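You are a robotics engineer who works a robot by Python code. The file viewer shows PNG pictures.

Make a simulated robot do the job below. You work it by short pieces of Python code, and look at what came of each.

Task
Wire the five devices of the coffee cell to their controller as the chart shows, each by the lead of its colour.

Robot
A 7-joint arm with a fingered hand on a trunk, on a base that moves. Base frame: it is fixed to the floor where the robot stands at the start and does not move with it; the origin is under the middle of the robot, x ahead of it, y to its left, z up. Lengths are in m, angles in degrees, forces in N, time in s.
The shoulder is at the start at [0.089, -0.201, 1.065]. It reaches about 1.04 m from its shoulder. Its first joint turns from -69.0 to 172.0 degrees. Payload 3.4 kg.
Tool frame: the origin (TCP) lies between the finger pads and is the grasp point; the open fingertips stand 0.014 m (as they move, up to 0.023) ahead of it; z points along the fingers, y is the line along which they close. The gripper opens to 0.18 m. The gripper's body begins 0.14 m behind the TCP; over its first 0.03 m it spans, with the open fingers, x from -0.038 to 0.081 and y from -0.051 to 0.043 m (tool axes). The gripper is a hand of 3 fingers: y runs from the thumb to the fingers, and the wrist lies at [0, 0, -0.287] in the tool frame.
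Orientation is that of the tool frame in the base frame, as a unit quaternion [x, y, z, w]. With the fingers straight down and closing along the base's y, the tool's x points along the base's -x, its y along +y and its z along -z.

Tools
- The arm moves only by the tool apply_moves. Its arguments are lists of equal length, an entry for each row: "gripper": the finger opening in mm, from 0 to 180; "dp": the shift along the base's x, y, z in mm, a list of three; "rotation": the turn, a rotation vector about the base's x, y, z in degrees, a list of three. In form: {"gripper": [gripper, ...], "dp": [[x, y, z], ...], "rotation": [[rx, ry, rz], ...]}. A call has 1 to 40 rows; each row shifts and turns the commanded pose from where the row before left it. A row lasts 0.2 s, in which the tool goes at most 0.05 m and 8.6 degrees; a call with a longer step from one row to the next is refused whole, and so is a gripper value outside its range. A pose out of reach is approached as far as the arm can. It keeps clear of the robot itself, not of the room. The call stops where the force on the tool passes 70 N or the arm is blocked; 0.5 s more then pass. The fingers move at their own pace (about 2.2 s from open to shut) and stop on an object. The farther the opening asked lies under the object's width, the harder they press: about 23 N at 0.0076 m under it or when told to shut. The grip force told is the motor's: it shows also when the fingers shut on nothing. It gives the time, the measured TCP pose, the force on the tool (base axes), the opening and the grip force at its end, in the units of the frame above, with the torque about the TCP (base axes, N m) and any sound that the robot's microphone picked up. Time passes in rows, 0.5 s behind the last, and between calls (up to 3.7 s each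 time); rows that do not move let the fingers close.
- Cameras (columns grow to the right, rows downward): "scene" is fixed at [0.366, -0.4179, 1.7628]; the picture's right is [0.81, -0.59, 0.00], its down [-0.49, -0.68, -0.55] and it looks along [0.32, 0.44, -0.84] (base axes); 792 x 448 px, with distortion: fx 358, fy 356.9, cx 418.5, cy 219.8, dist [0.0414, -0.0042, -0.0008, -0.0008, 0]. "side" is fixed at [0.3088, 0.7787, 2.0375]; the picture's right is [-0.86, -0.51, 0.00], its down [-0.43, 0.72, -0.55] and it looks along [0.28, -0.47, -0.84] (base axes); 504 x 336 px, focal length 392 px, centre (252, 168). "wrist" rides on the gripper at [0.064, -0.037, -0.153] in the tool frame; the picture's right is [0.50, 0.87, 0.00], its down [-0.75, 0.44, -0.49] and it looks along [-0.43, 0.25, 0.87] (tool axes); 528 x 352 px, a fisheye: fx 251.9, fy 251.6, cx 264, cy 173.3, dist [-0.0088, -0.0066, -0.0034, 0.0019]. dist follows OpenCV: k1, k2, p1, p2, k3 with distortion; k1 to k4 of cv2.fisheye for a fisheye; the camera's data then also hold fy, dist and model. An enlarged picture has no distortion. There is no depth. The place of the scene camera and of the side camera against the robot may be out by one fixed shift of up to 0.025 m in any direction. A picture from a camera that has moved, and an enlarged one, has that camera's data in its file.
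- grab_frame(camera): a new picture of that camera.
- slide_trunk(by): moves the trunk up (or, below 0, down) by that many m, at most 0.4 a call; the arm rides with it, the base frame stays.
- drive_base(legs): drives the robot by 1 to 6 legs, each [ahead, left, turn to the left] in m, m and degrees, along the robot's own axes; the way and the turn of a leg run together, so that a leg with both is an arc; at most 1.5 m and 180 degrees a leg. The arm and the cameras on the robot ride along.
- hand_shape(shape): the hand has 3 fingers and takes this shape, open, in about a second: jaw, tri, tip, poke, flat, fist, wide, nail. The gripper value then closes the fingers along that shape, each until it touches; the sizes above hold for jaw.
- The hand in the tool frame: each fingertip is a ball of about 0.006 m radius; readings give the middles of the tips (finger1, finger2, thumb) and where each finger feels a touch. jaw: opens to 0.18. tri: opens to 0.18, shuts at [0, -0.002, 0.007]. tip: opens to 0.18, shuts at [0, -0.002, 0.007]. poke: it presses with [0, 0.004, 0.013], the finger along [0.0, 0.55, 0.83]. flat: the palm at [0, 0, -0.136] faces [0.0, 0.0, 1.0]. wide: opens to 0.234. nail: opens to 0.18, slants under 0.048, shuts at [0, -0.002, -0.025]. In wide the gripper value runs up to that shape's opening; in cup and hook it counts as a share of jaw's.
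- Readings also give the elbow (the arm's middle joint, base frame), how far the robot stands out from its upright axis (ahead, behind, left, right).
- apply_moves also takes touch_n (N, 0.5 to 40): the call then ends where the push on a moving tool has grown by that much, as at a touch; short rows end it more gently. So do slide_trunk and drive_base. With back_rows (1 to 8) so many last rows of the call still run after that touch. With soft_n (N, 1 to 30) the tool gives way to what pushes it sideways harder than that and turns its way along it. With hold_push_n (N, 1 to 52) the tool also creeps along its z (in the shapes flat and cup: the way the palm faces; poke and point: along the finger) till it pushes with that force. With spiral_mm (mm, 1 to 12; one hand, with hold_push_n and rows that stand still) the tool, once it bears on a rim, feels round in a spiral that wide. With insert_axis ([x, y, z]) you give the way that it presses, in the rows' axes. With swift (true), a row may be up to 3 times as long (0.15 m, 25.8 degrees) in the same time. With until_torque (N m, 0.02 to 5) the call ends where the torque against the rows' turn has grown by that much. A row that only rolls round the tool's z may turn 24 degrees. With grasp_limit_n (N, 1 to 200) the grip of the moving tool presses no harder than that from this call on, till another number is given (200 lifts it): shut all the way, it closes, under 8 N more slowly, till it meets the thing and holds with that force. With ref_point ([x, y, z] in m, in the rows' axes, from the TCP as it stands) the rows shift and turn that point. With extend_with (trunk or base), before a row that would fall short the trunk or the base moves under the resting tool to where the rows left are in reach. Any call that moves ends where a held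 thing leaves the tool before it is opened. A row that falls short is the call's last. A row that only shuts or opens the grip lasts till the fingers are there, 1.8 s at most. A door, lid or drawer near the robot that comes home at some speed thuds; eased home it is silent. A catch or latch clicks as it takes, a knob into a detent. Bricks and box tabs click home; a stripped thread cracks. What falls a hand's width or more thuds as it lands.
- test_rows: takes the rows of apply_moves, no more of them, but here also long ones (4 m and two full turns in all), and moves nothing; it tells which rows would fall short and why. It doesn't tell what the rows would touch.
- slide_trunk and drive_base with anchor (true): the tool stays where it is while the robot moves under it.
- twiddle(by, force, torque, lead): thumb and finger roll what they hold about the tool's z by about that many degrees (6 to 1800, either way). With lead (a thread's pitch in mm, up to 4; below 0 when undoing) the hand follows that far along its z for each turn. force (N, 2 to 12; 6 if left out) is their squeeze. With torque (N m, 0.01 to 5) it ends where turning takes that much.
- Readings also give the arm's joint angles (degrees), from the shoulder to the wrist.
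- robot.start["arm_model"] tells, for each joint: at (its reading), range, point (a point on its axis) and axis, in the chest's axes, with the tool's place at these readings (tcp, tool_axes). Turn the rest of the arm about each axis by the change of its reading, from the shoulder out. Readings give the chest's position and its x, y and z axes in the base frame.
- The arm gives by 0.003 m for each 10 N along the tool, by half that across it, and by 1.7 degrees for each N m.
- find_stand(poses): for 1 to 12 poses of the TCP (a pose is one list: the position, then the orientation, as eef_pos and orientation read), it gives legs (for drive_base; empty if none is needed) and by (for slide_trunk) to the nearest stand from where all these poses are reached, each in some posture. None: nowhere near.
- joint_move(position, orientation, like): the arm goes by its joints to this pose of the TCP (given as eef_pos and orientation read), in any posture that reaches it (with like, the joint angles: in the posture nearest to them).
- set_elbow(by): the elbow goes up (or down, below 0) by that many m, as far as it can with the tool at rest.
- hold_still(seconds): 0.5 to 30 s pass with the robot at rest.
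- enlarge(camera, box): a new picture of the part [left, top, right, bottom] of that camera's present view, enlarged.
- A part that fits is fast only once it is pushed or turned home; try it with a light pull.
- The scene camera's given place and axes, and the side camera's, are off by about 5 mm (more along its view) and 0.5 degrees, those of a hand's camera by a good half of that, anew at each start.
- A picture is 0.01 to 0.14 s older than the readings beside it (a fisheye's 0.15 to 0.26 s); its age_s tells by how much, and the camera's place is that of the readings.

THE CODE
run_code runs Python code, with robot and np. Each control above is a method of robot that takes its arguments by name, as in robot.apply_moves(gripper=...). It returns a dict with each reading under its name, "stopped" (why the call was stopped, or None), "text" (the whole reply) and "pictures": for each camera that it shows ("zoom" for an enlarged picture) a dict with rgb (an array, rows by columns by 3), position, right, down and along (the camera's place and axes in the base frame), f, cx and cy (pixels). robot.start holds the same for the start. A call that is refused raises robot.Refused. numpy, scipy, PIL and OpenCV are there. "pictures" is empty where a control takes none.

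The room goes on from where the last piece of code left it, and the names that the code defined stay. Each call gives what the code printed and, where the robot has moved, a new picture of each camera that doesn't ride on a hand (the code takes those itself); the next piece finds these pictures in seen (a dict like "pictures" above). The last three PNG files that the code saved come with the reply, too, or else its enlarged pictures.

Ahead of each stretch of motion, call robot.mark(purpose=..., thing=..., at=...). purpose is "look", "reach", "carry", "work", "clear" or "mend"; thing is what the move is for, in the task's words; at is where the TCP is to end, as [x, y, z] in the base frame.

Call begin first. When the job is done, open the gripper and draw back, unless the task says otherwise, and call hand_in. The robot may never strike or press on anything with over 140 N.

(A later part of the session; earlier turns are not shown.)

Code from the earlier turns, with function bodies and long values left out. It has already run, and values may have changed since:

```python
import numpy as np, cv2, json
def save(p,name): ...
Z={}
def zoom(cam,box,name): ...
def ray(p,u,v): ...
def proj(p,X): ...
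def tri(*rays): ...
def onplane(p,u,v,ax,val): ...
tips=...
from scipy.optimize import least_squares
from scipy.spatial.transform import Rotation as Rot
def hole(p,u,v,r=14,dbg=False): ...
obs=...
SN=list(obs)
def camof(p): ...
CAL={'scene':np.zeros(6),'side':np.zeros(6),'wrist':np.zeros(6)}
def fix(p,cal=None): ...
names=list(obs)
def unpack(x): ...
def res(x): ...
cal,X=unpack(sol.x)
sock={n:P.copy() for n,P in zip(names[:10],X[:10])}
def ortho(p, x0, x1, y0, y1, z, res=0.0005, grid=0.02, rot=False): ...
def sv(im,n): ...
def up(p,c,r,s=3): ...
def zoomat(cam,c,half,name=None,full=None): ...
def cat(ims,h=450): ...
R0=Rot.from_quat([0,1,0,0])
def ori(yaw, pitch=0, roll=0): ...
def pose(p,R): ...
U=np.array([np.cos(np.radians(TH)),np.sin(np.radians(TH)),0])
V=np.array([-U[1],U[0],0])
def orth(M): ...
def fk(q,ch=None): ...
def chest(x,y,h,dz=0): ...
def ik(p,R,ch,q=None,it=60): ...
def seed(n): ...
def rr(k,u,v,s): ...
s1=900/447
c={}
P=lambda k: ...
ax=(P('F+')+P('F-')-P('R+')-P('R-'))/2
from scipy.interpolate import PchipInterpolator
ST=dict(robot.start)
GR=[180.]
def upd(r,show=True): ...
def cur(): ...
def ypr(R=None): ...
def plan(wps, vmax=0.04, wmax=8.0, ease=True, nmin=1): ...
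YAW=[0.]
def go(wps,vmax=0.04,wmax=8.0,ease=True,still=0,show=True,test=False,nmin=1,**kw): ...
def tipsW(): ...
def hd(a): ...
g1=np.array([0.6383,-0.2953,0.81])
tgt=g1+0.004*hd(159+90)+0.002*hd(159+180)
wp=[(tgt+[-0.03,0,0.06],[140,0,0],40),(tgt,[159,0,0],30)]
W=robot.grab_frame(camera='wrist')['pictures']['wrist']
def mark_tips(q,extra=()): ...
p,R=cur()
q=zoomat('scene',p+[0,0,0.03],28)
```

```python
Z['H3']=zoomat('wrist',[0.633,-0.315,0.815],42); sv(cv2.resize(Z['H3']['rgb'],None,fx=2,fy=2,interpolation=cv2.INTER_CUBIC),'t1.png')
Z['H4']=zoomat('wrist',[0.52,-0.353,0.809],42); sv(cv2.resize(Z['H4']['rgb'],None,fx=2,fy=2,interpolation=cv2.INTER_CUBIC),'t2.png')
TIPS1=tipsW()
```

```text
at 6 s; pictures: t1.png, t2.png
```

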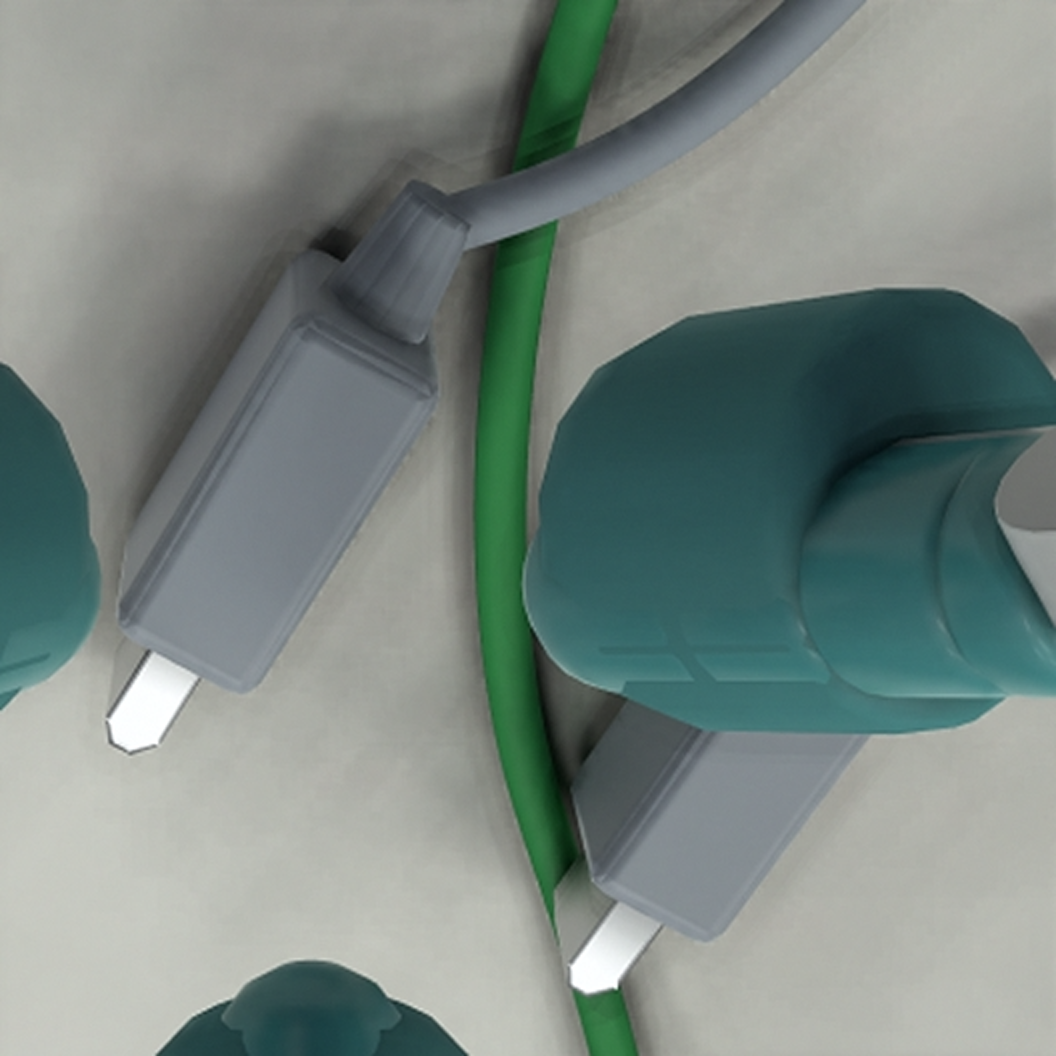

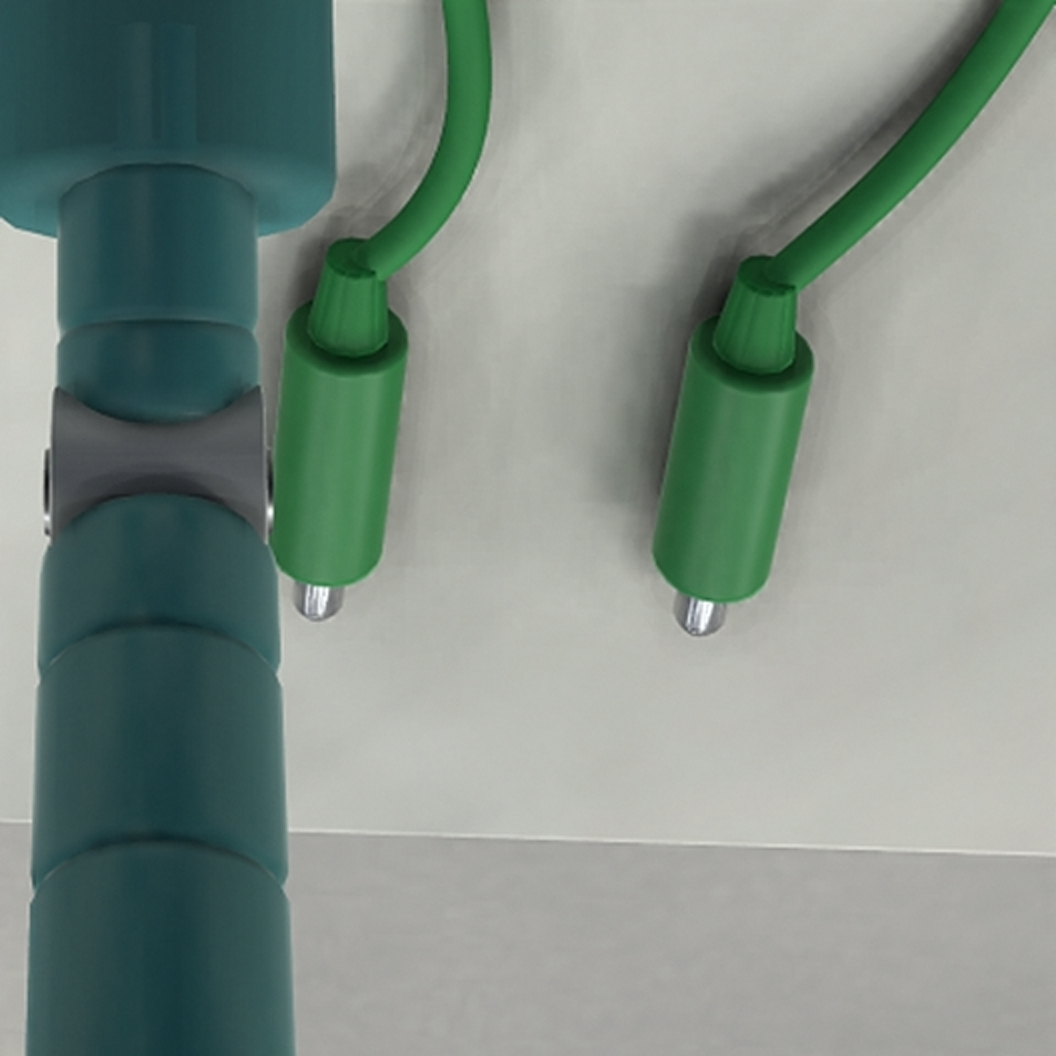

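```python
def sc(k,u,v,s): return (k,(u+.5)/s-.5,(v+.5)/s-.5)
OB=[]  # (point, pic, u, v, sigma, offset)
for n in names:
    for k,u,v in obs[n]: OB.append((n,k,u,v,0.7 if n in SN else 1.5,np.zeros(3)))
def add(n,lst,sig=1.5,off=(0,0,0)):
    for k,u,v,s in lst: OB.append((n,)+sc(k,u,v,s)+(sig*(2 if k in('H3','H4') else 1),np.array(off,float)))
add('aF+',[('G1',626,275,s1),('G2',480,405,2),('G3',757,640,2),('H3',118,630,2)])
add('aF-',[('G1',660,360,s1),('G2',515,385,2),('G3',695,577,2),('H3',252,696,2)])
add('aR-',[('G1',877,299,s1),('G2',432,315,2),('G3',548,691,2),('H3',440,395,2)])
add('aR+',[('G1',847,213,s1),('G2',398,338,2),('G3',610,748,2),('H3',300,322,2)])
add('aT',[('G1',560,343,s1),('G2',526,427,2),('G3',788,555,2),('H3',118,745,2)],1.0)
add('bF+',[('G1',748,625,s1),('G2',612,322,2),('G3',513,415,2),('H3',593,886,2)])
add('bF-',[('G1',783,718,s1),('G2',650,300,2),('G3',446,357,2),('H3',715,943,2)])
add('bT',[('G1',678,700,s1),('G2',660,340,2),('G3',541,335,2),('H3',580,985,2)],1.0)
add('Gt1',[('H4',318,598,2)],1.5,(0.0025,0,0)); add('Gt2',[('H4',699,611,2)],1.5,(0.0025,0,0))
FIXOB=[]  # known world points: (P, pic, u, v, sigma)
rad=lambda k,P:0.0058*Z[k]['f']/((P-Z[k]['position'])@Z[k]['along'])
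FIXOB.append((tips[1],'m2',270,114+rad('m2',tips[1]),3))
FIXOB.append((TIPS1[1],'H3',155.5,480.5+rad('H3',TIPS1[1]),4))
FIXOB.append((TIPS1[2],'H3',51-rad('H3',TIPS1[2]),292,5)); FIXOB.append((TIPS1[0],'H3',261.5+rad('H3',TIPS1[0]),291,5))
PTS={n:P for n,P in zip(names,X)}; EXTRA=[]
def grp(k): return tuple(np.round(Z[k]['position'],4)) if camof(Z[k])=='wrist' else None
def BA(show=True):
    nm=sorted(set(o[0] for o in OB)); 
    for n in nm:
        if n not in PTS: PTS[n]=tri(*[ray(fix(Z[o[1]]),o[2],o[3]) for o in OB if o[0]==n])[0]
    pics=sorted(set(o[1] for o in OB)|set(o[1] for o in FIXOB)); gs=sorted(set(grp(k) for k in pics)-{None}); ix={n:i for i,n in enumerate(nm)}
    byp={k:[o for o in OB if o[1]==k] for k in pics}; n0=21+6*len(gs)
    def res(x):
        cal,_=unpack(x[:21]); X=x[n0:].reshape(-1,3); r=[]
        for k in pics:
            f0=fix(Z[k],cal); f=dict(f0); g=grp(k)
            if g:
                e=x[21+6*gs.index(g):][:6]; Re=Rot.from_rotvec(e[3:]); f['position']=f['position']+e[:3]
                for a in('right','down','along'): f[a]=Re.apply(f[a])
            if byp[k]:
                uv=proj(f,np.array([X[ix[o[0]]]+o[5] for o in byp[k]])); r+=list(((uv-np.array([o[2:4] for o in byp[k]]))/np.array([[o[4]] for o in byp[k]])).ravel())
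            for P,kk,u,v,s in FIXOB:
                if kk==k: r+=list((proj(f0,P)[0]-(u,v))/s)
        S=np.array([X[ix[n]] for n in SN]); r+=list((S[:,2]-S[:,2].mean())/0.0003)
        zs=np.array([X[ix[n]][2] for n in names[10:]]); r+=list((zs-zs.mean())/0.001)
        r+=list(np.linalg.norm(np.diff(S[:5],axis=0),axis=1)/0.0003-0.05/0.0003)
        for fn in EXTRA: r+=list(np.atleast_1d(fn({n:X[ix[n]] for n in nm})))
        r+=list(x[:3]/0.012)+list(x[3:6]/0.003)+list(x[9:12]/0.003)+list(x[6:9]/0.006)+list(x[12:15]/0.006)+list(x[15:18]/0.002)+list(x[18:21]/0.0035)
        r+=list((x[21:n0].reshape(-1,6)/np.array([0.0004]*3+[0.0015]*3)).ravel())
        return np.array(r)
    sol=least_squares(res,np.r_[np.zeros(n0),np.array([PTS[n] for n in nm]).ravel()],x_scale=0.003,loss='soft_l1',f_scale=2,max_nfev=25)
    cal,_=unpack(sol.x[:21]); CAL.update(cal); sd=np.sqrt(np.diag(np.linalg.inv(sol.jac.T@sol.jac)))
    for n,P,s in zip(nm,sol.x[n0:].reshape(-1,3),sd[n0:].reshape(-1,3)):
        PTS[n]=P
        if n in sock: sock[n]=P
        if show: print(n,P,s)
    print(sol.cost,len(sol.fun),cal,sd[15:21]); print(sol.x[21:n0].reshape(-1,6))
BA()
for P,k,u,v,s in FIXOB: print(k,proj(fix(Z[k]),P)[0]-(u,v))
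```

```text
CODE [0.8551 0.3724 0.8448] [0.0017 0.0017 0.0017]
CUP [0.8388 0.5213 0.8448] [0.002  0.002  0.0017]
DATA [0.8739 0.2036 0.8447] [0.0014 0.0014 0.0017]
Gt1 [ 0.5034 -0.3368  0.8101] [0.0008 0.0006 0.0012]
Gt2 [ 0.5075 -0.3759  0.81  ] [0.0008 0.0007 0.0012]
IN [0.8793 0.1539 0.8447] [0.0013 0.0013 0.0017]
LAMP [ 0.9101 -0.1241  0.8447] [0.0011 0.0011 0.0017]
OUT [0.8904 0.0544 0.8448] [0.0012 0.0012 0.0017]
POWER [0.8959 0.0047 0.8447] [0.0012 0.0012 0.0017]
RELAY [ 0.9232 -0.2435  0.8448] [0.0011 0.001  0.0017]
Rt1 [0.5182 0.4108 0.8098] [0.0018 0.0019 0.0014]
Rt2 [0.5521 0.4309 0.8098] [0.0018 0.0019 0.0014]
SCREEN [ 0.9361 -0.3625  0.8447] [0.0012 0.0011 0.0017]
VIDEO [0.8849 0.1041 0.8447] [0.0013 0.0013 0.0017]
Yt1 [0.3978 0.4711 0.8098] [0.0019 0.002  0.0013]
Yt2 [0.4347 0.4802 0.8098] [0.0019 0.002  0.0013]
aF+ [ 0.6265 -0.2869  0.8209] [0.0006 0.0005 0.0013]
aF- [ 0.6229 -0.2968  0.8203] [0.0006 0.0005 0.0012]
aR+ [ 0.6511 -0.2965  0.8205] [0.0006 0.0005 0.0013]
aR- [ 0.6474 -0.3063  0.8203] [0.0006 0.0006 0.0013]
aT [ 0.6159 -0.2881  0.8178] [0.0006 0.0005 0.0012]
bF+ [ 0.6118 -0.3245  0.8209] [0.0006 0.0005 0.0012]
bF- [ 0.6083 -0.3344  0.821 ] [0.0007 0.0005 0.0012]
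bT [ 0.6012 -0.3259  0.8186] [0.0006 0.0005 0.0011]
24.163176164354596 217 {'scene': array([ 0.0074, -0.    , -0.0021, -0.0009, -0.0005,  0.0032]), 'side': array([ 0.004 ,  0.0033, -0.0044,  0.0023, -0.0034, -0.003 ]), 'wrist': array([-0.0001, -0.0025, -0.0032, -0.0023, -0.0007, -0.0002])} [0.0005 0.0006 0.0009 0.0025 0.0019 0.0021]
[[ 0.0001  0.0001 -0.      0.0001 -0.0003 -0.0008]
 [-0.0001 -0.0001  0.     -0.0002  0.0003  0.0005]]
m2 [2.2115 2.3336]
H3 [-7.5136 -0.1373]
H3 [ 1.1183 -3.7114]
H3 [-0.2661 -7.4602]
at 6 s; pictures: none, as the robot has not moved
```

```python
p,R=cur()
def inplane(q,u,v,az,off):
    o,d=ray(fix(q),u,v); o=R.inv().apply(o-p); d=R.inv().apply(d)
    e=hd(az); n=hd(az+90); sgn=np.sign(o@n); t=(sgn*off-o@n)/(d@n); Q=o+t*d; return np.array([Q@e,Q[2]])*1000
print('f1 knee',inplane(W,389,157,30,0.008),'distal',inplane(Z['H1'],(977+.5)/2-.5,(364+.5)/2-.5,30,0.007))
print('thumb knee',inplane(W,132,155,-90,0.008))
for n,(u,v,o) in dict(knee=(1060,475,.008),dist=(958,617,.007),base=(1003,200,0),capLow=(862,718,0),capOut=(945,688,0),capTop=(878,607,0),tip=(806,660,0)).items(): print('f2',n,inplane(Z['H2'],(u+.5)/3-.5,(v+.5)/3-.5,150,o))
for n,(u,v) in dict(a=(900,290),b=(700,318),c=(590,380),d=(535,520),e=(523,582),f=(1045,380),g=(1000,700),h=(700,730),i=(600,690)).items(): print('f1 outline',n,inplane(Z['H3'],u/2,v/2,30,0))
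def onface(q,u,v,n,dep=0):
    o,d=ray(fix(q),u,v); t=((sock[n]+dep*U-o)@U)/(d@U); Q=o+t*d-sock[n]; return np.array([Q@V,Q[2]])*1000
print('ctrl top L',onface(Z['g'],209,42,'DATA'),'top R',onface(Z['g'],570,330,'POWER'),'bot R',onface(Z['g'],552,408,'POWER'))
print('lamp top',onface(Z['j'],169,96,'LAMP'),onface(Z['j'],257,163,'LAMP'),'bot',onface(Z['j'],244,203,'LAMP'))
print('code top',onface(Z['c'],376,256,'CODE'),onface(Z['c'],473,328,'CODE'),'bot',onface(Z['c'],476,400,'CODE'))
for n,a,b in [('cam front top L',(428,180),(271,99)),('cam front top R',(494,224),(295,55))]:
    Q=tri(ray(fix(Z['c']),*a),ray(fix(Z['i']),*b)); d=Q[0]-sock['CODE']; print(n,np.array([d@U,d@V,d[2]])*1000,Q[1])
for n,a,b in [('cup plate L',(238,110),(196,253)),('cup plate R',(306,161),(236,195))]:
    Q=tri(ray(fix(Z['c']),*a),ray(fix(Z['i']),*b)); d=Q[0]-sock['CUP']; print(n,np.array([d@U,d@V,d[2]])*1000,Q[1])
```

```text
f1 knee [ 61.6708 -71.6775] distal [ 47.2026 -21.3938]
thumb knee [ 64.5846 -72.8062]
f2 knee [ 61.3189 -74.3778]
f2 dist [ 47.3075 -24.703 ]
f2 base [  35.6641 -136.5256]
f2 capLow [31.0105 21.1322]
f2 capOut [47.4454  4.7524]
f2 capTop [ 29.0345 -13.8227]
f2 tip [15.9935  8.2682]
f1 outline a [42.3094 29.3247]
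f1 outline b [30.1998 42.9143]
f1 outline c [21.8693 42.4908]
f1 outline d [16.2696 23.7802]
f1 outline e [14.8244 15.3917]
f1 outline f [46.5913  5.7145]
f1 outline g [ 37.0196 -25.9953]
f1 outline h [ 22.9537 -14.2699]
f1 outline i [18.1868 -4.0656]
ctrl top L [31.6737 39.3522] top R [-35.107   39.6287] bot R [-36.4862 -30.3257]
lamp top [42.024  20.1804] [-42.3611  24.3656] bot [-46.2122 -31.9014]
code top [39.6279 21.4912] [-47.3703  26.5482] bot [-47.1385 -33.174 ]
cam front top L [25.446  23.6181 70.2785] [0.004673625913792269, 0.004673625913792088]
cam front top R [ 29.8532 -28.7825  69.9571] [0.004281386620120339, 0.00428138662012047]
cup plate L [10.8094 31.189  37.6045] [0.0013882983701531918, 0.0013882983701531677]
cup plate R [ 10.1591 -34.2277  38.4858] [0.00011434682117050756, 0.00011434682117038185]
at 6 s; pictures: none, as the robot has not moved
```

```python
g1=np.mean([PTS[k] for k in('aF+','aF-','aR+','aR-')],0)
tgt=g1+0.004*hd(159+90); tgt[2]=0.821
a=tgt.copy(); a[2]=0.838
r=go([(a,[159,0,0],30)],vmax=0.02,show=False)
r=go([(tgt,[159,0,0],30)],vmax=0.003,touch_n=2.5,ease=False)
p,R=cur(); print(tgt)
q=zoomat('wrist',p-[0,0,0.007],70); sv(cv2.resize(mark_tips(q),None,fx=1.5,fy=1.5,interpolation=cv2.INTER_CUBIC),'t1.png')
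q=zoomat('side',p,28); sv(cv2.resize(mark_tips(q),None,fx=2,fy=2,interpolation=cv2.INTER_CUBIC),'t2.png')
```

```text
stopped: None | ypr [158.9   0.2   0.3]
clock: 8.5
eef_pos: [0.6366, -0.3005, 0.8221]
ft_force: [-0.7, -0.9, 0.5]
moment: [0.0, 0.03, -0.02]
opening: 0.0285
grasp_force: 0.0
fingertips: [[0.0189, 0.01, 0.008], [-0.0189, 0.0099, 0.0078], [0.0002, -0.0207, 0.0086]]
joint angles: [-40.9, 133.7, 40.6, 84.3, -63.4, 72.5, -45.5]
joints allow a turn about the tool's z of: [230.0, -130.0]
trunk travel left (down, up): [-0.175, 0.367]
robot x, y, heading: [0.003, 0.0037, -0.1]
[ 0.6355 -0.3004  0.821 ]
at 9 s; pictures: scene, side, t1.png, t2.png
```

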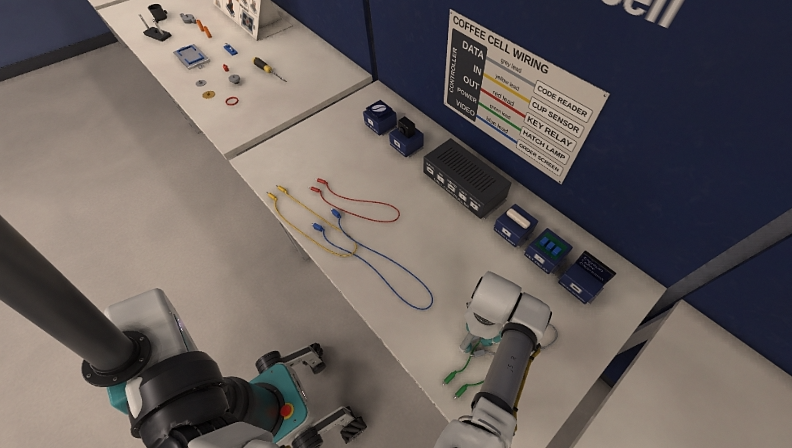

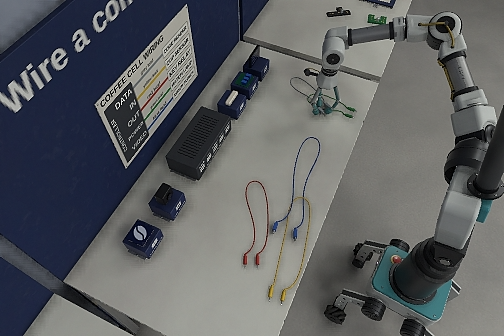

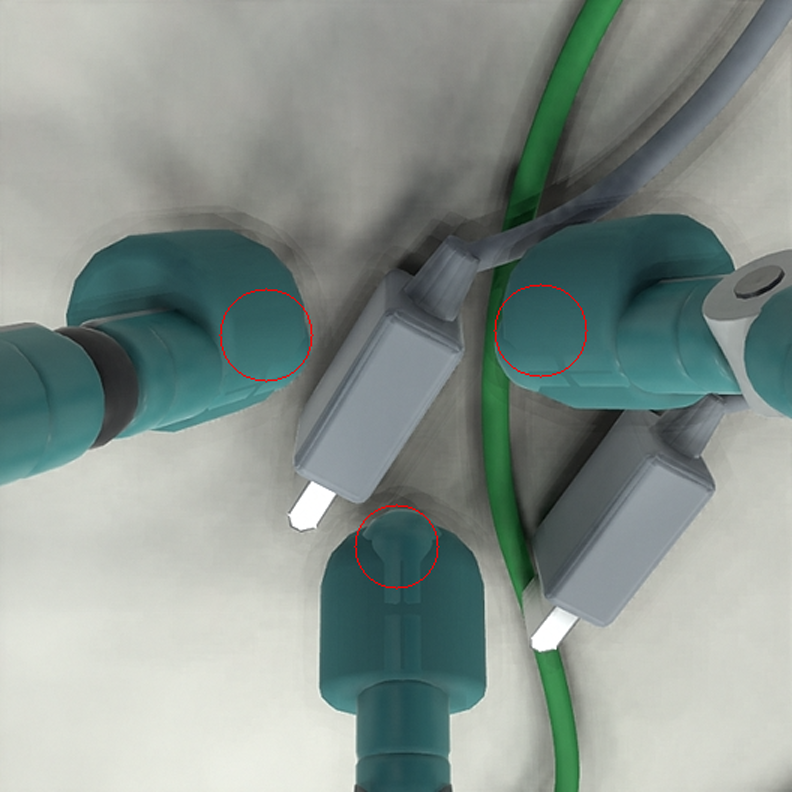

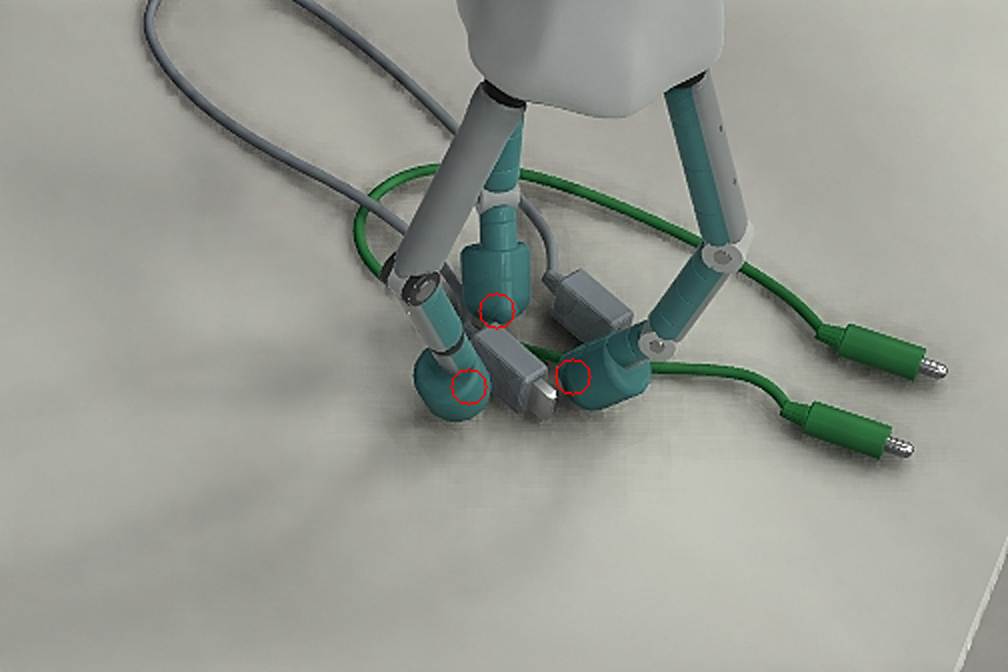

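```python
def grip(g,n=1,still=1,**kw):
    r=robot.apply_moves(gripper=list(np.linspace(GR[0],g,n+1)[1:])+[g]*still,dp=[[0,0,0]]*(n+still),rotation=[[0,0,0]]*(n+still),**kw); GR[0]=g; return upd(r)
def look(half=70,side=True,c=None,s=1.5):
    p,R=cur(); c=p+R.apply([0,0,0.007]) if c is None else c
    q=zoomat('wrist',c,half); Z['L']=q; sv(cv2.resize(mark_tips(q),None,fx=s,fy=s,interpolation=cv2.INTER_CUBIC),'t1.png')
    if side:
        q=zoomat('side',c,28); Z['LS']=q; sv(cv2.resize(mark_tips(q),None,fx=2,fy=2,interpolation=cv2.INTER_CUBIC),'t2.png')
r=grip(13,2); look()
```

```text
stopped: None | ypr [158.9   0.1   0.2]
clock: 10.1
eef_pos: [0.6365, -0.3004, 0.8221]
ft_force: [0.4, -0.2, 0.6]
mean force: [0.03, 0.0, -0.07]
moment: [-0.03, 0.03, 0.01]
opening: 0.0189
grasp_force: 18.3
fingertips: [[0.0033, 0.0061, 0.0047], [-0.0044, 0.0055, 0.0037], [-0.0005, -0.0125, 0.0046]]
touch: [-, -, [-0.0002, -0.0096, 0.0053]]
joint angles: [-40.9, 133.7, 40.7, 84.4, -63.4, 72.5, -45.5]
joints allow a turn about the tool's z of: [230.0, -130.0]
trunk travel left (down, up): [-0.175, 0.367]
robot x, y, heading: [0.003, 0.0037, -0.1]
at 10 s; pictures: scene, side, t1.png, t2.png
```

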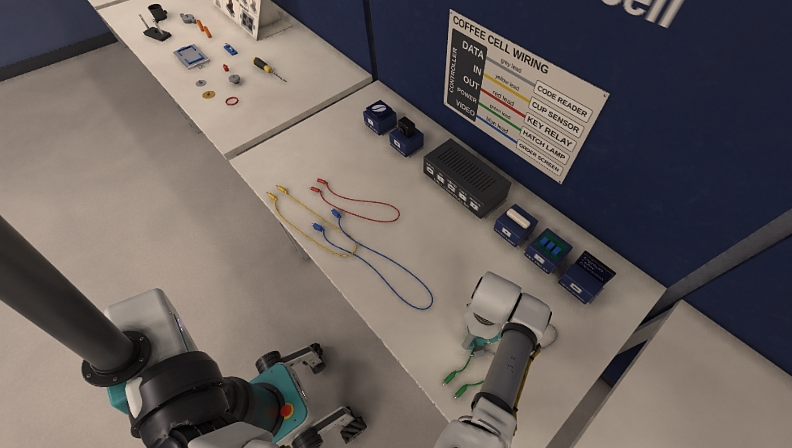

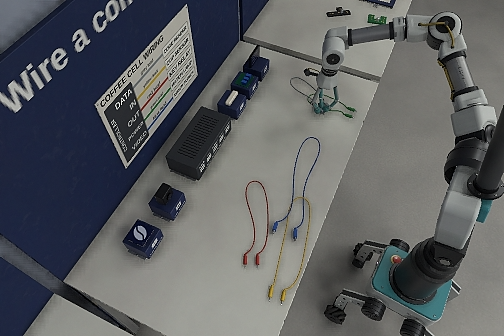

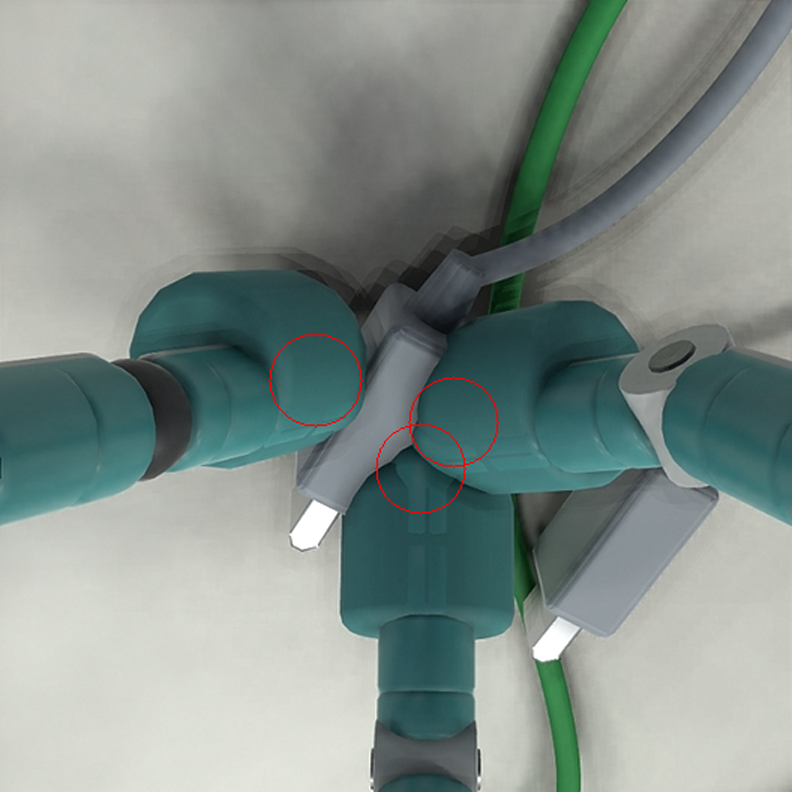

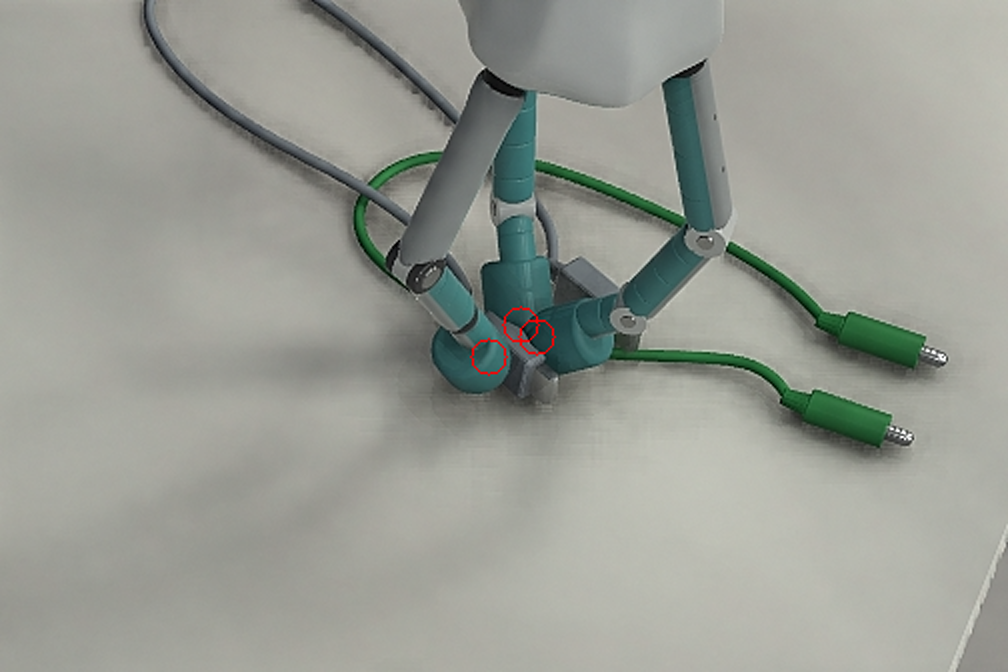

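```python
ZT=0.802
p,R=cur(); A=[110,0,-50]; Rn=ori(*A)
ball=np.array([0,0.0058,0.0042])
tgt=np.array([0.775,-0.25,ZT+0.022])-Rn.apply(ball)
wp=[(p+[0.002,0.003,0.03],[157,0,0],None),((p+tgt)/2+[0,0.02,0.03],[135,0,-25],None),(tgt,A,None)]
go(wp,test=True)
robot.mark(purpose='carry',thing='grey lead plug (off the green lead, laid flat)',at=[float(x) for x in tgt-[0,0,0.015]])
r=go(wp,vmax=0.025,wmax=7,still=1); look(); print(tipsW())
```

```text
11 every row is in reach
fingertips at the last pose, as now bent (base frame): [[0.775, -0.253, 0.823], [0.772, -0.247, 0.823], [0.785, -0.246, 0.836]]
stopped: None | ypr [110.6  -0.5 -50.1]
clock: 14.2
eef_pos: [0.775, -0.2519, 0.8289]
ft_force: [0.6, -0.3, 0.3]
moment: [-0.01, -0.02, 0.02]
opening: 0.0175
grasp_force: 14.4
fingertips: [[0.0033, 0.0061, 0.0047], [-0.0053, 0.0065, 0.0047], [0.0004, -0.0128, 0.0055]]
touch: [-, -, [0.0, -0.0092, 0.005]]
joint angles: [-37.5, 129.5, 30.2, 96.8, -94.7, 13.5, 31.6]
joints allow a turn about the tool's z of: [140.0, -270.0]
trunk travel left (down, up): [-0.175, 0.367]
robot x, y, heading: [0.003, 0.0037, -0.1]
[[ 0.7759 -0.2551  0.8212]
 [ 0.7726 -0.2472  0.8209]
 [ 0.7868 -0.2479  0.8352]]
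at 14 s; pictures: scene, side, t1.png, t2.png
```

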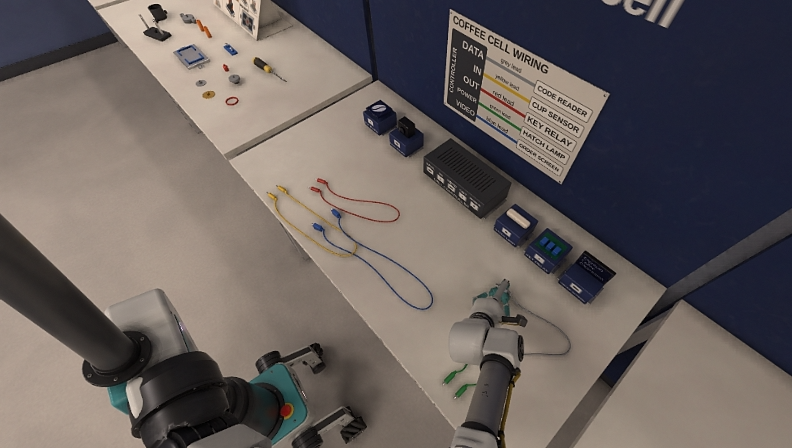

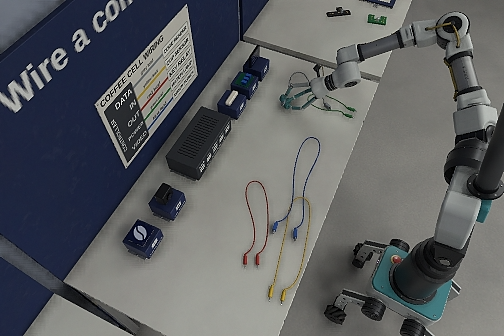

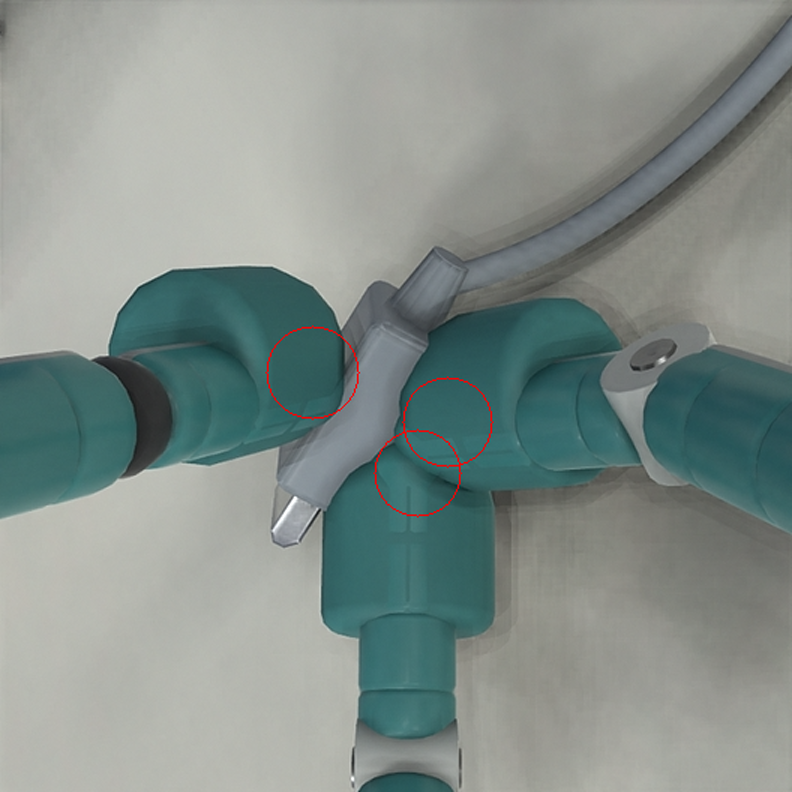

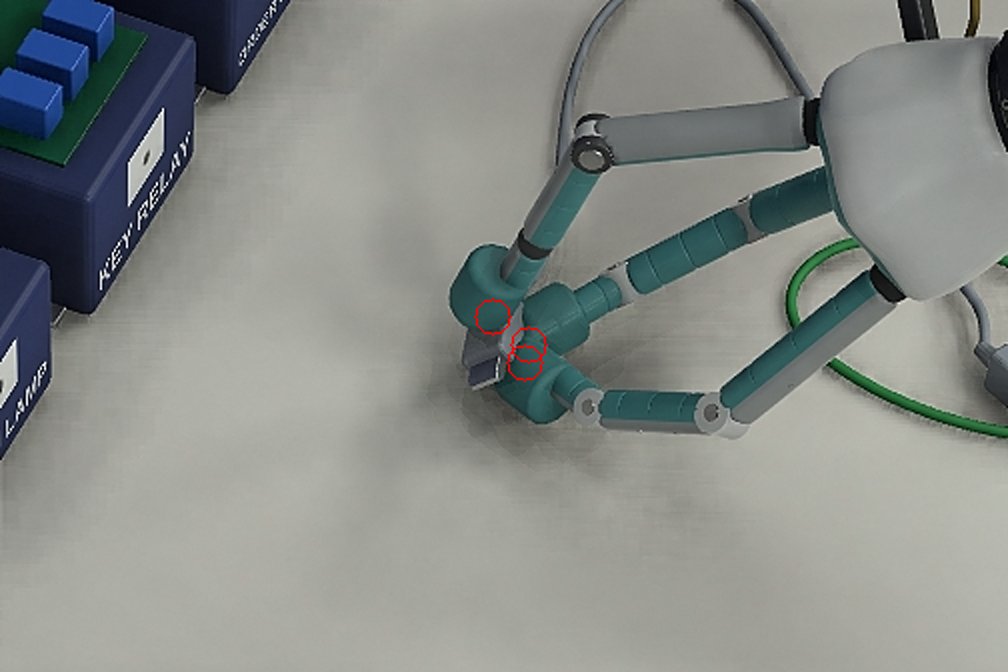

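```python
p,R=cur()
r=go([(p-[0,0,0.016],A,None)],vmax=0.002,ease=False,touch_n=2.0); print(tipsW()); look()
```

```text
stopped: stopped in row 9: the force on the tool changed by as much as was asked; the commanded pose now lies on the row's line, as far along as the tool got | ypr [109.7   0.1 -49.7]
clock: 16.9
eef_pos: [0.7746, -0.25, 0.8147]
ft_force: [0.9, 0.4, 0.9]
moment: [-0.02, 0.01, 0.0]
opening: 0.0175
grasp_force: 14.3
fingertips: [[0.0036, 0.006, 0.0036], [-0.0041, 0.0057, 0.0041], [0.0004, -0.0128, 0.0055]]
touch: [-, -, [-0.0003, -0.0082, 0.0064]]
joint angles: [-39.0, 130.2, 30.2, 96.5, -97.7, 12.7, 35.4]
joints allow a turn about the tool's z of: [140.0, -280.0]
trunk travel left (down, up): [-0.172, 0.37]
robot x, y, heading: [0.003, 0.0037, -0.1]
stopped in row 9: the force on the tool changed by as much as was asked; the commanded pose now lies on the row's line, as far along as the tool got
[[ 0.7747 -0.2538  0.8078]
 [ 0.7727 -0.2463  0.8077]
 [ 0.7865 -0.2462  0.8209]]
at 17 s; pictures: scene, side, t1.png, t2.png
```

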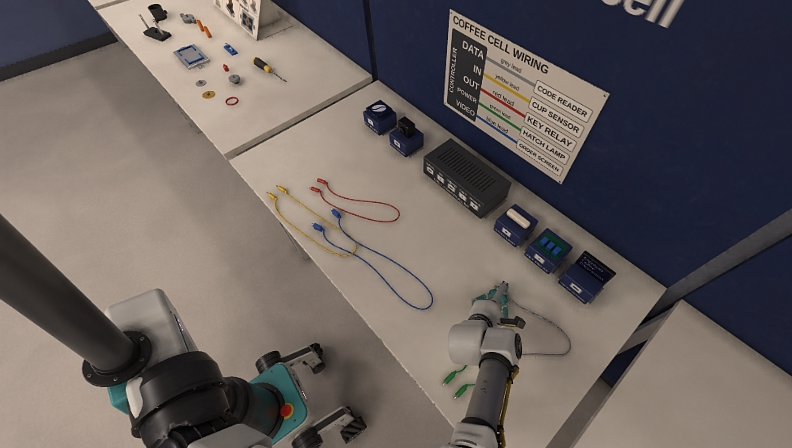

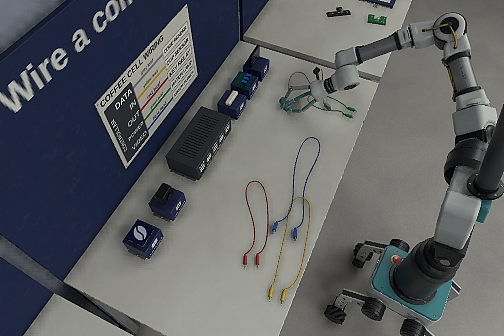

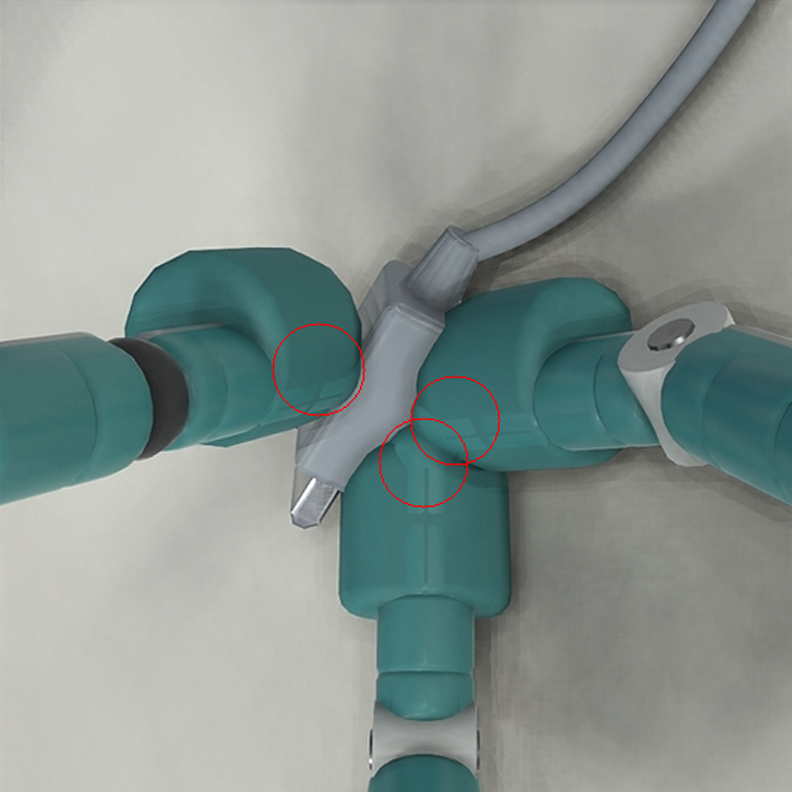

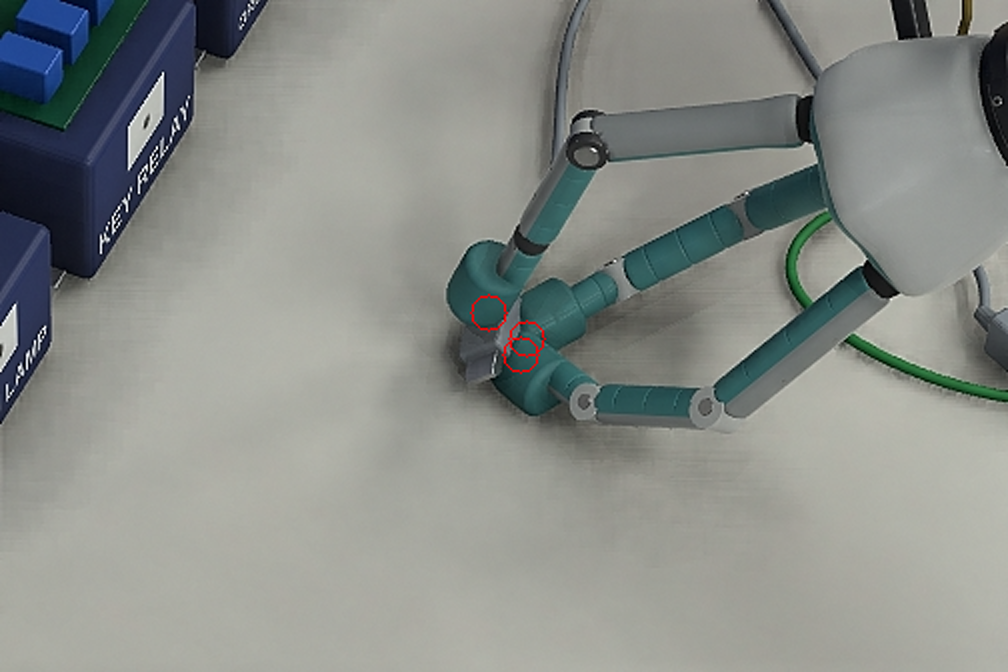

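```python
def oriP(h,p,roll=0): return ori(h+90,0,-p)
def track(path,ch,q,n=12):
    # path: list of (pos,[yaw,pitch,roll]); follows by small steps
    out=[]
    for (p0,a0),(p1,a1) in zip(path[:-1],path[1:]):
        worst=(999,0)
        for t in np.linspace(0,1,n+1)[1:]:
            q,err,mg,el=ik(np.array(p0)*(1-t)+np.array(p1)*t,ori(*(np.array(a0)*(1-t)+np.array(a1)*t)),ch,q,14)
            worst=(min(worst[0],mg),max(worst[1],err))
        out.append((q.round(0),round(worst[0]),round(worst[1],3),el.round(2)))
    return out
qn=np.array(ST['joint angles']); p,R=cur()
gA=np.array([0.525,-0.335,0.815])
for st in [(0,0,0),(0.15,0,0),(0.2,0.1,0),(0.2,0.2,0),(0.2,0.2,-15),(0.15,0.3,-30)]:
  ch=chest(*st); qs=ik(p,R,ch,qn)[0]
  for yw in (-84,276):
    print(st,yw)
    for o in track([(p,[110,0,-50]),([0.6,-0.3,0.9],[(110+yw)/2,0,-10]),(gA,[yw,0,-55]),([0.65,-0.25,0.92],[(96+yw)/2,0,-10]),(sock['LAMP']-0.03*U,[96,0,-55])],ch,qs,8): print('    ',*o)
```

```text
(0, 0, 0) -84
     [-33. 135.  43.  91. -70.  82. 109.] 8 0.0 [ 0.31 -0.46  1.25]
     [-63. 147.  28.  49. -43. 115. 172.] 0 0.054 [ 0.41 -0.4   1.12]
     [-41. 143.  53.  78. -69.  88. 115.] 0 0.047 [ 0.36 -0.41  1.24]
     [ -60.  147.   63.   82. -126.   39.   70.] 0 0.05 [ 0.41 -0.39  1.15]
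(0, 0, 0) 276
     [-32. 129.  36.  85. -51.  78. -88.] 17 0.0 [ 0.29 -0.49  1.23]
     [ -66.  147.   41.   45.  -52.  115. -172.] 0 0.089 [ 0.42 -0.4   1.1 ]
     [-33. 141.  33.  77. -42.  74. -83.] 0 0.022 [ 0.33 -0.44  1.26]
     [-44. 147.  18.  98.  12. -27. -37.] 0 0.156 [ 0.38 -0.41  1.22]
(0.15, 0, 0) -84
     [-15. 122.  35. 119. -73.  84. 122.] 13 0.0 [ 0.36 -0.52  1.25]
     [-39. 147.   2.  92. -32.  91. 172.] 0 0.052 [ 0.51 -0.41  1.24]
     [-22. 134.  40. 109. -66.  82. 129.] 0 0.051 [ 0.42 -0.46  1.28]
     [ -49.  140.   55.  115. -139.   53.   94.] 0 0.003 [ 0.52 -0.43  1.2 ]
(0.15, 0, 0) 276
     [ -5. 115.  19. 112. -59.  78. -76.] 26 0.0 [ 0.32 -0.55  1.22]
     [ -49.  135.   28.   89.  -49.  105. -165.] 7 0.0 [ 0.5  -0.46  1.17]
     [-12. 128.  22. 107. -49.  70. -71.] 13 0.0 [ 0.37 -0.5   1.28]
     [-39. 147.  23. 125.  13. -48. -48.] 0 0.048 [ 0.51 -0.4   1.24]
(0.2, 0.1, 0) -84
     [ 76.  84. -39. 122. -89. 115. 111.] 0 0.006 [ 0.35 -0.48  1.06]
     [ 136.   61. -147.   91.  -64.  113.  172.] 0 0.109 [ 0.47 -0.43  1.15]
     [ 136.   73. -105.  115.  -83.  107.  125.] 0 0.088 [ 0.41 -0.46  1.14]
     [ 111.   68. -100.  124. -139.   56.   68.] 10 0.0 [ 0.46 -0.45  1.08]
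(0.2, 0.1, 0) 276
     [ 40. 102. -18. 111. -67.  93. -86.] 22 0.0 [ 0.28 -0.48  1.14]
     [ 122.   67. -130.   90.  -70.  115. -166.] 0 0.077 [ 0.45 -0.45  1.1 ]
     [121.  82. -91. 107. -73. 102. -67.] 0 0.024 [ 0.37 -0.48  1.09]
     [  97.   69.  -84.  124. -138.   58.   62.] 20 0.0 [ 0.45 -0.45  1.05]
(0.2, 0.2, 0) -84
     [-19.  83.  58. 113. -96. 115.  91.] 0 0.004 [ 0.29 -0.39  1.04]
     [-33. 130.  -2.  81. -56. 101. 167.] 0 0.034 [ 0.49 -0.3   1.21]
     [ 13. 120.  -0. 109. -71.  82. 102.] 8 0.0 [ 0.32 -0.34  1.26]
     [ -22.  113.   24.  119. -136.   32.   72.] 20 0.0 [ 0.4  -0.35  1.18]
(0.2, 0.2, 0) 276
     [-18.  83.  54.  97. -83. 115. -97.] 0 0.0 [ 0.29 -0.39  1.04]
     [ -43.  114.   27.   79.  -74.  115. -172.] 0 0.073 [ 0.44 -0.35  1.14]
     [ 17. 101.   5.  97. -68.  96. -87.] 0 0.038 [ 0.31 -0.38  1.14]
     [  35.   71.  -14.  118. -129.   56.   31.] 26 0.0 [ 0.36 -0.36  0.95]
(0.2, 0.2, -15) -84
     [ -2. 137.   4. 108. -59.  63.  83.] 0 0.128 [ 0.27 -0.3   1.33]
     [-49. 147.  15.  71. -53. 105. 165.] 0 0.002 [ 0.47 -0.29  1.19]
     [-22. 129.  37. 101. -70.  82. 103.] 0 0.002 [ 0.32 -0.34  1.26]
     [ -46.  132.   50.  110. -133.   30.   73.] 8 0.0 [ 0.4  -0.34  1.19]
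(0.2, 0.2, -15) 276
     [ -15.  118.   21.   93.  -56.   82. -107.] 28 0.0 [ 0.26 -0.37  1.22]
     [ -60.  135.   45.   69.  -72.  115. -172.] 0 0.088 [ 0.43 -0.34  1.13]
     [-21. 126.  29.  91. -51.  80. -95.] 0 0.05 [ 0.3  -0.35  1.24]
     [-33. 147.  11. 114. -21. -25. -26.] 0 0.009 [ 0.43 -0.28  1.27]
(0.15, 0.3, -30) -84
     [-33. 146.  32.  77. -58.  70.  69.] 0 0.165 [ 0.24 -0.22  1.27]
     [-66. 147.  46.  25. -80. 115. 143.] 0 0.206 [ 0.32 -0.25  1.11]
     [-48. 147.  61.  70. -74.  87.  84.] 0 0.153 [ 0.29 -0.23  1.21]
     [-64. 147.  62.  78. -86.  17.  13.] 0 0.036 [ 0.32 -0.25  1.12]
(0.15, 0.3, -30) 276
     [ -45.  145.   37.   57.  -42.   86. -128.] 0 0.013 [ 0.27 -0.24  1.22]
     [ -66.  147.   -5.   27.  -34.  115. -172.] 0 0.456 [ 0.29 -0.26  1.09]
     [ -49.  147.   50.   54.  -48.   89. -114.] 0 0.433 [ 0.29 -0.24  1.2 ]
     [-54. 147.  36.  85. -25.  -3. -33.] 0 0.079 [ 0.3  -0.25  1.17]
at 17 s; pictures: none, as the robot has not moved
```

```python
SEEDS=[np.array(s,float) for s in ([0,120,10,95,-60,75,0],[-35,130,35,95,-110,30,40],[30,90,-20,100,-120,45,40])]
def best(p,a,ch,j7=None):
    b=None
    for s in SEEDS:
        for j in ([j7] if j7 is not None else [-100,60]):
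            s=s.copy(); s[6]=j; q,err,mg,el=ik(np.array(p),ori(*a),ch,s,35)
            if err<0.002 and el[2]>0.98 and (b is None or mg>b[1]): b=(q.round(0),round(mg),el.round(2))
    return b
TT={'gA':([0.525,-0.335,0.815],[276,0,-50]),'gB':([0.53,-0.374,0.815],[276,0,-50]),'grey':([0.775,-0.25,0.815],[200,0,-55]),'LAMP':(sock['LAMP']-0.03*U,[96,0,-55]),'POWER':(sock['POWER']-0.03*U,[96,0,-55])}
for st in [(0.1,0.0,0),(0.15,0.0,0),(0.15,0.08,0),(0.2,0.1,0),(0.15,0.0,10),(0.15,-0.05,20)]:
    print(st)
    for n,(p_,a) in TT.items(): print('   ',n,best(p_,a,chest(*st)))
```

```text
(0.1, 0.0, 0)
    gA (array([ -51.,  137.,   33.,   81.,  -50.,  106., -168.]), 4, array([ 0.46, -0.45,  1.17]))
    gB None
    grey (array([  89.,   37.,  -80.,   26.,  -49.,  109., -117.]), 6, array([ 0.5 , -0.41,  0.99]))
    LAMP (array([ -53.,  141.,   58.,  105., -136.,   49.,   86.]), 6, array([ 0.48, -0.42,  1.18]))
    POWER (array([  89.,   29.,  -73.,  104., -149.,   78.,   65.]), 15, array([ 0.53, -0.37,  0.99]))
(0.15, 0.0, 0)
    gA (array([ -46.,  132.,   30.,   92.,  -51.,  103., -163.]), 9, array([ 0.48, -0.48,  1.18]))
    gB (array([ -45.,  130.,   27.,   89.,  -54.,  105., -168.]), 4, array([ 0.47, -0.49,  1.18]))
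    grey (array([  87.,   50.,  -83.,   50.,  -43.,  100., -110.]), 15, array([ 0.5 , -0.48,  0.99]))
    LAMP (array([ -51.,  138.,   58.,  115., -139.,   54.,   91.]), 9, array([ 0.52, -0.44,  1.18]))
    POWER (array([  89.,   31.,  -74.,  113., -150.,   84.,   70.]), 14, array([ 0.57, -0.38,  0.99]))
(0.15, 0.08, 0)
    gA (array([-35., 147.,  -4.,  89., -38.,  90., 172.]), 0, array([ 0.5 , -0.34,  1.26]))
    gB (array([-35., 142.,  -3.,  84., -42.,  94., 170.]), 2, array([ 0.48, -0.36,  1.24]))
    grey (array([  90.,   49.,  -88.,   34.,  -42.,  110., -121.]), 5, array([ 0.51, -0.39,  1.  ]))
    LAMP (array([ -47.,  127.,   53.,  115., -139.,   46.,   83.]), 19, array([ 0.47, -0.42,  1.17]))
    POWER (array([ -54.,  144.,   62.,  116., -139.,   60.,   95.]), 3, array([ 0.54, -0.33,  1.18]))
(0.2, 0.1, 0)
    gA (array([-29., 146., -12.,  97., -40.,  85., 171.]), 1, array([ 0.52, -0.32,  1.28]))
    gB (array([-29., 144., -14.,  92., -41.,  86., 167.]), 3, array([ 0.51, -0.34,  1.27]))
    grey (array([  91.,   60.,  -92.,   50.,  -39.,  105., -120.]), 10, array([ 0.5 , -0.42,  1.02]))
    LAMP (array([ -44.,  119.,   51.,  124., -141.,   49.,   82.]), 20, array([ 0.47, -0.43,  1.16]))
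    POWER (array([ -51.,  140.,   61.,  126., -141.,   65.,   99.]), 7, array([ 0.57, -0.33,  1.19]))
(0.15, 0.0, 10)
    gA (array([ -33.,  119.,   15.,   98.,  -54.,  102., -162.]), 10, array([ 0.49, -0.48,  1.18]))
    gB (array([ -29.,  118.,   11.,   94.,  -57.,  104., -167.]), 5, array([ 0.47, -0.49,  1.18]))
    grey (array([  88.,   67.,  -89.,   59.,  -37.,   96., -112.]), 19, array([ 0.5 , -0.49,  1.02]))
    LAMP (array([ -45.,  124.,   51.,  122., -141.,   57.,   90.]), 21, array([ 0.53, -0.45,  1.17]))
    POWER (array([ -53.,  144.,   61.,  118., -138.,   69.,  102.]), 3, array([ 0.61, -0.33,  1.19]))
(0.15, -0.05, 20)
    gA (array([ -14.,  110.,   -2.,  105.,  -55.,  101., -155.]), 14, array([ 0.51, -0.52,  1.17]))
    gB (array([  -6.,  110.,  -11.,  102.,  -58.,  103., -160.]), 12, array([ 0.49, -0.53,  1.17]))
    grey (array([ -34.,  107.,    9.,   76.,  -12.,   81., -125.]), 32, array([ 0.53, -0.52,  1.12]))
    LAMP (array([ -34.,  121.,   38.,  127., -142.,   62.,   99.]), 17, array([ 0.57, -0.45,  1.19]))
    POWER (array([  83.,   50.,  -66.,  123., -152.,   93.,   75.]), 12, array([ 0.64, -0.38,  0.98]))
at 17 s; pictures: none, as the robot has not moved
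```

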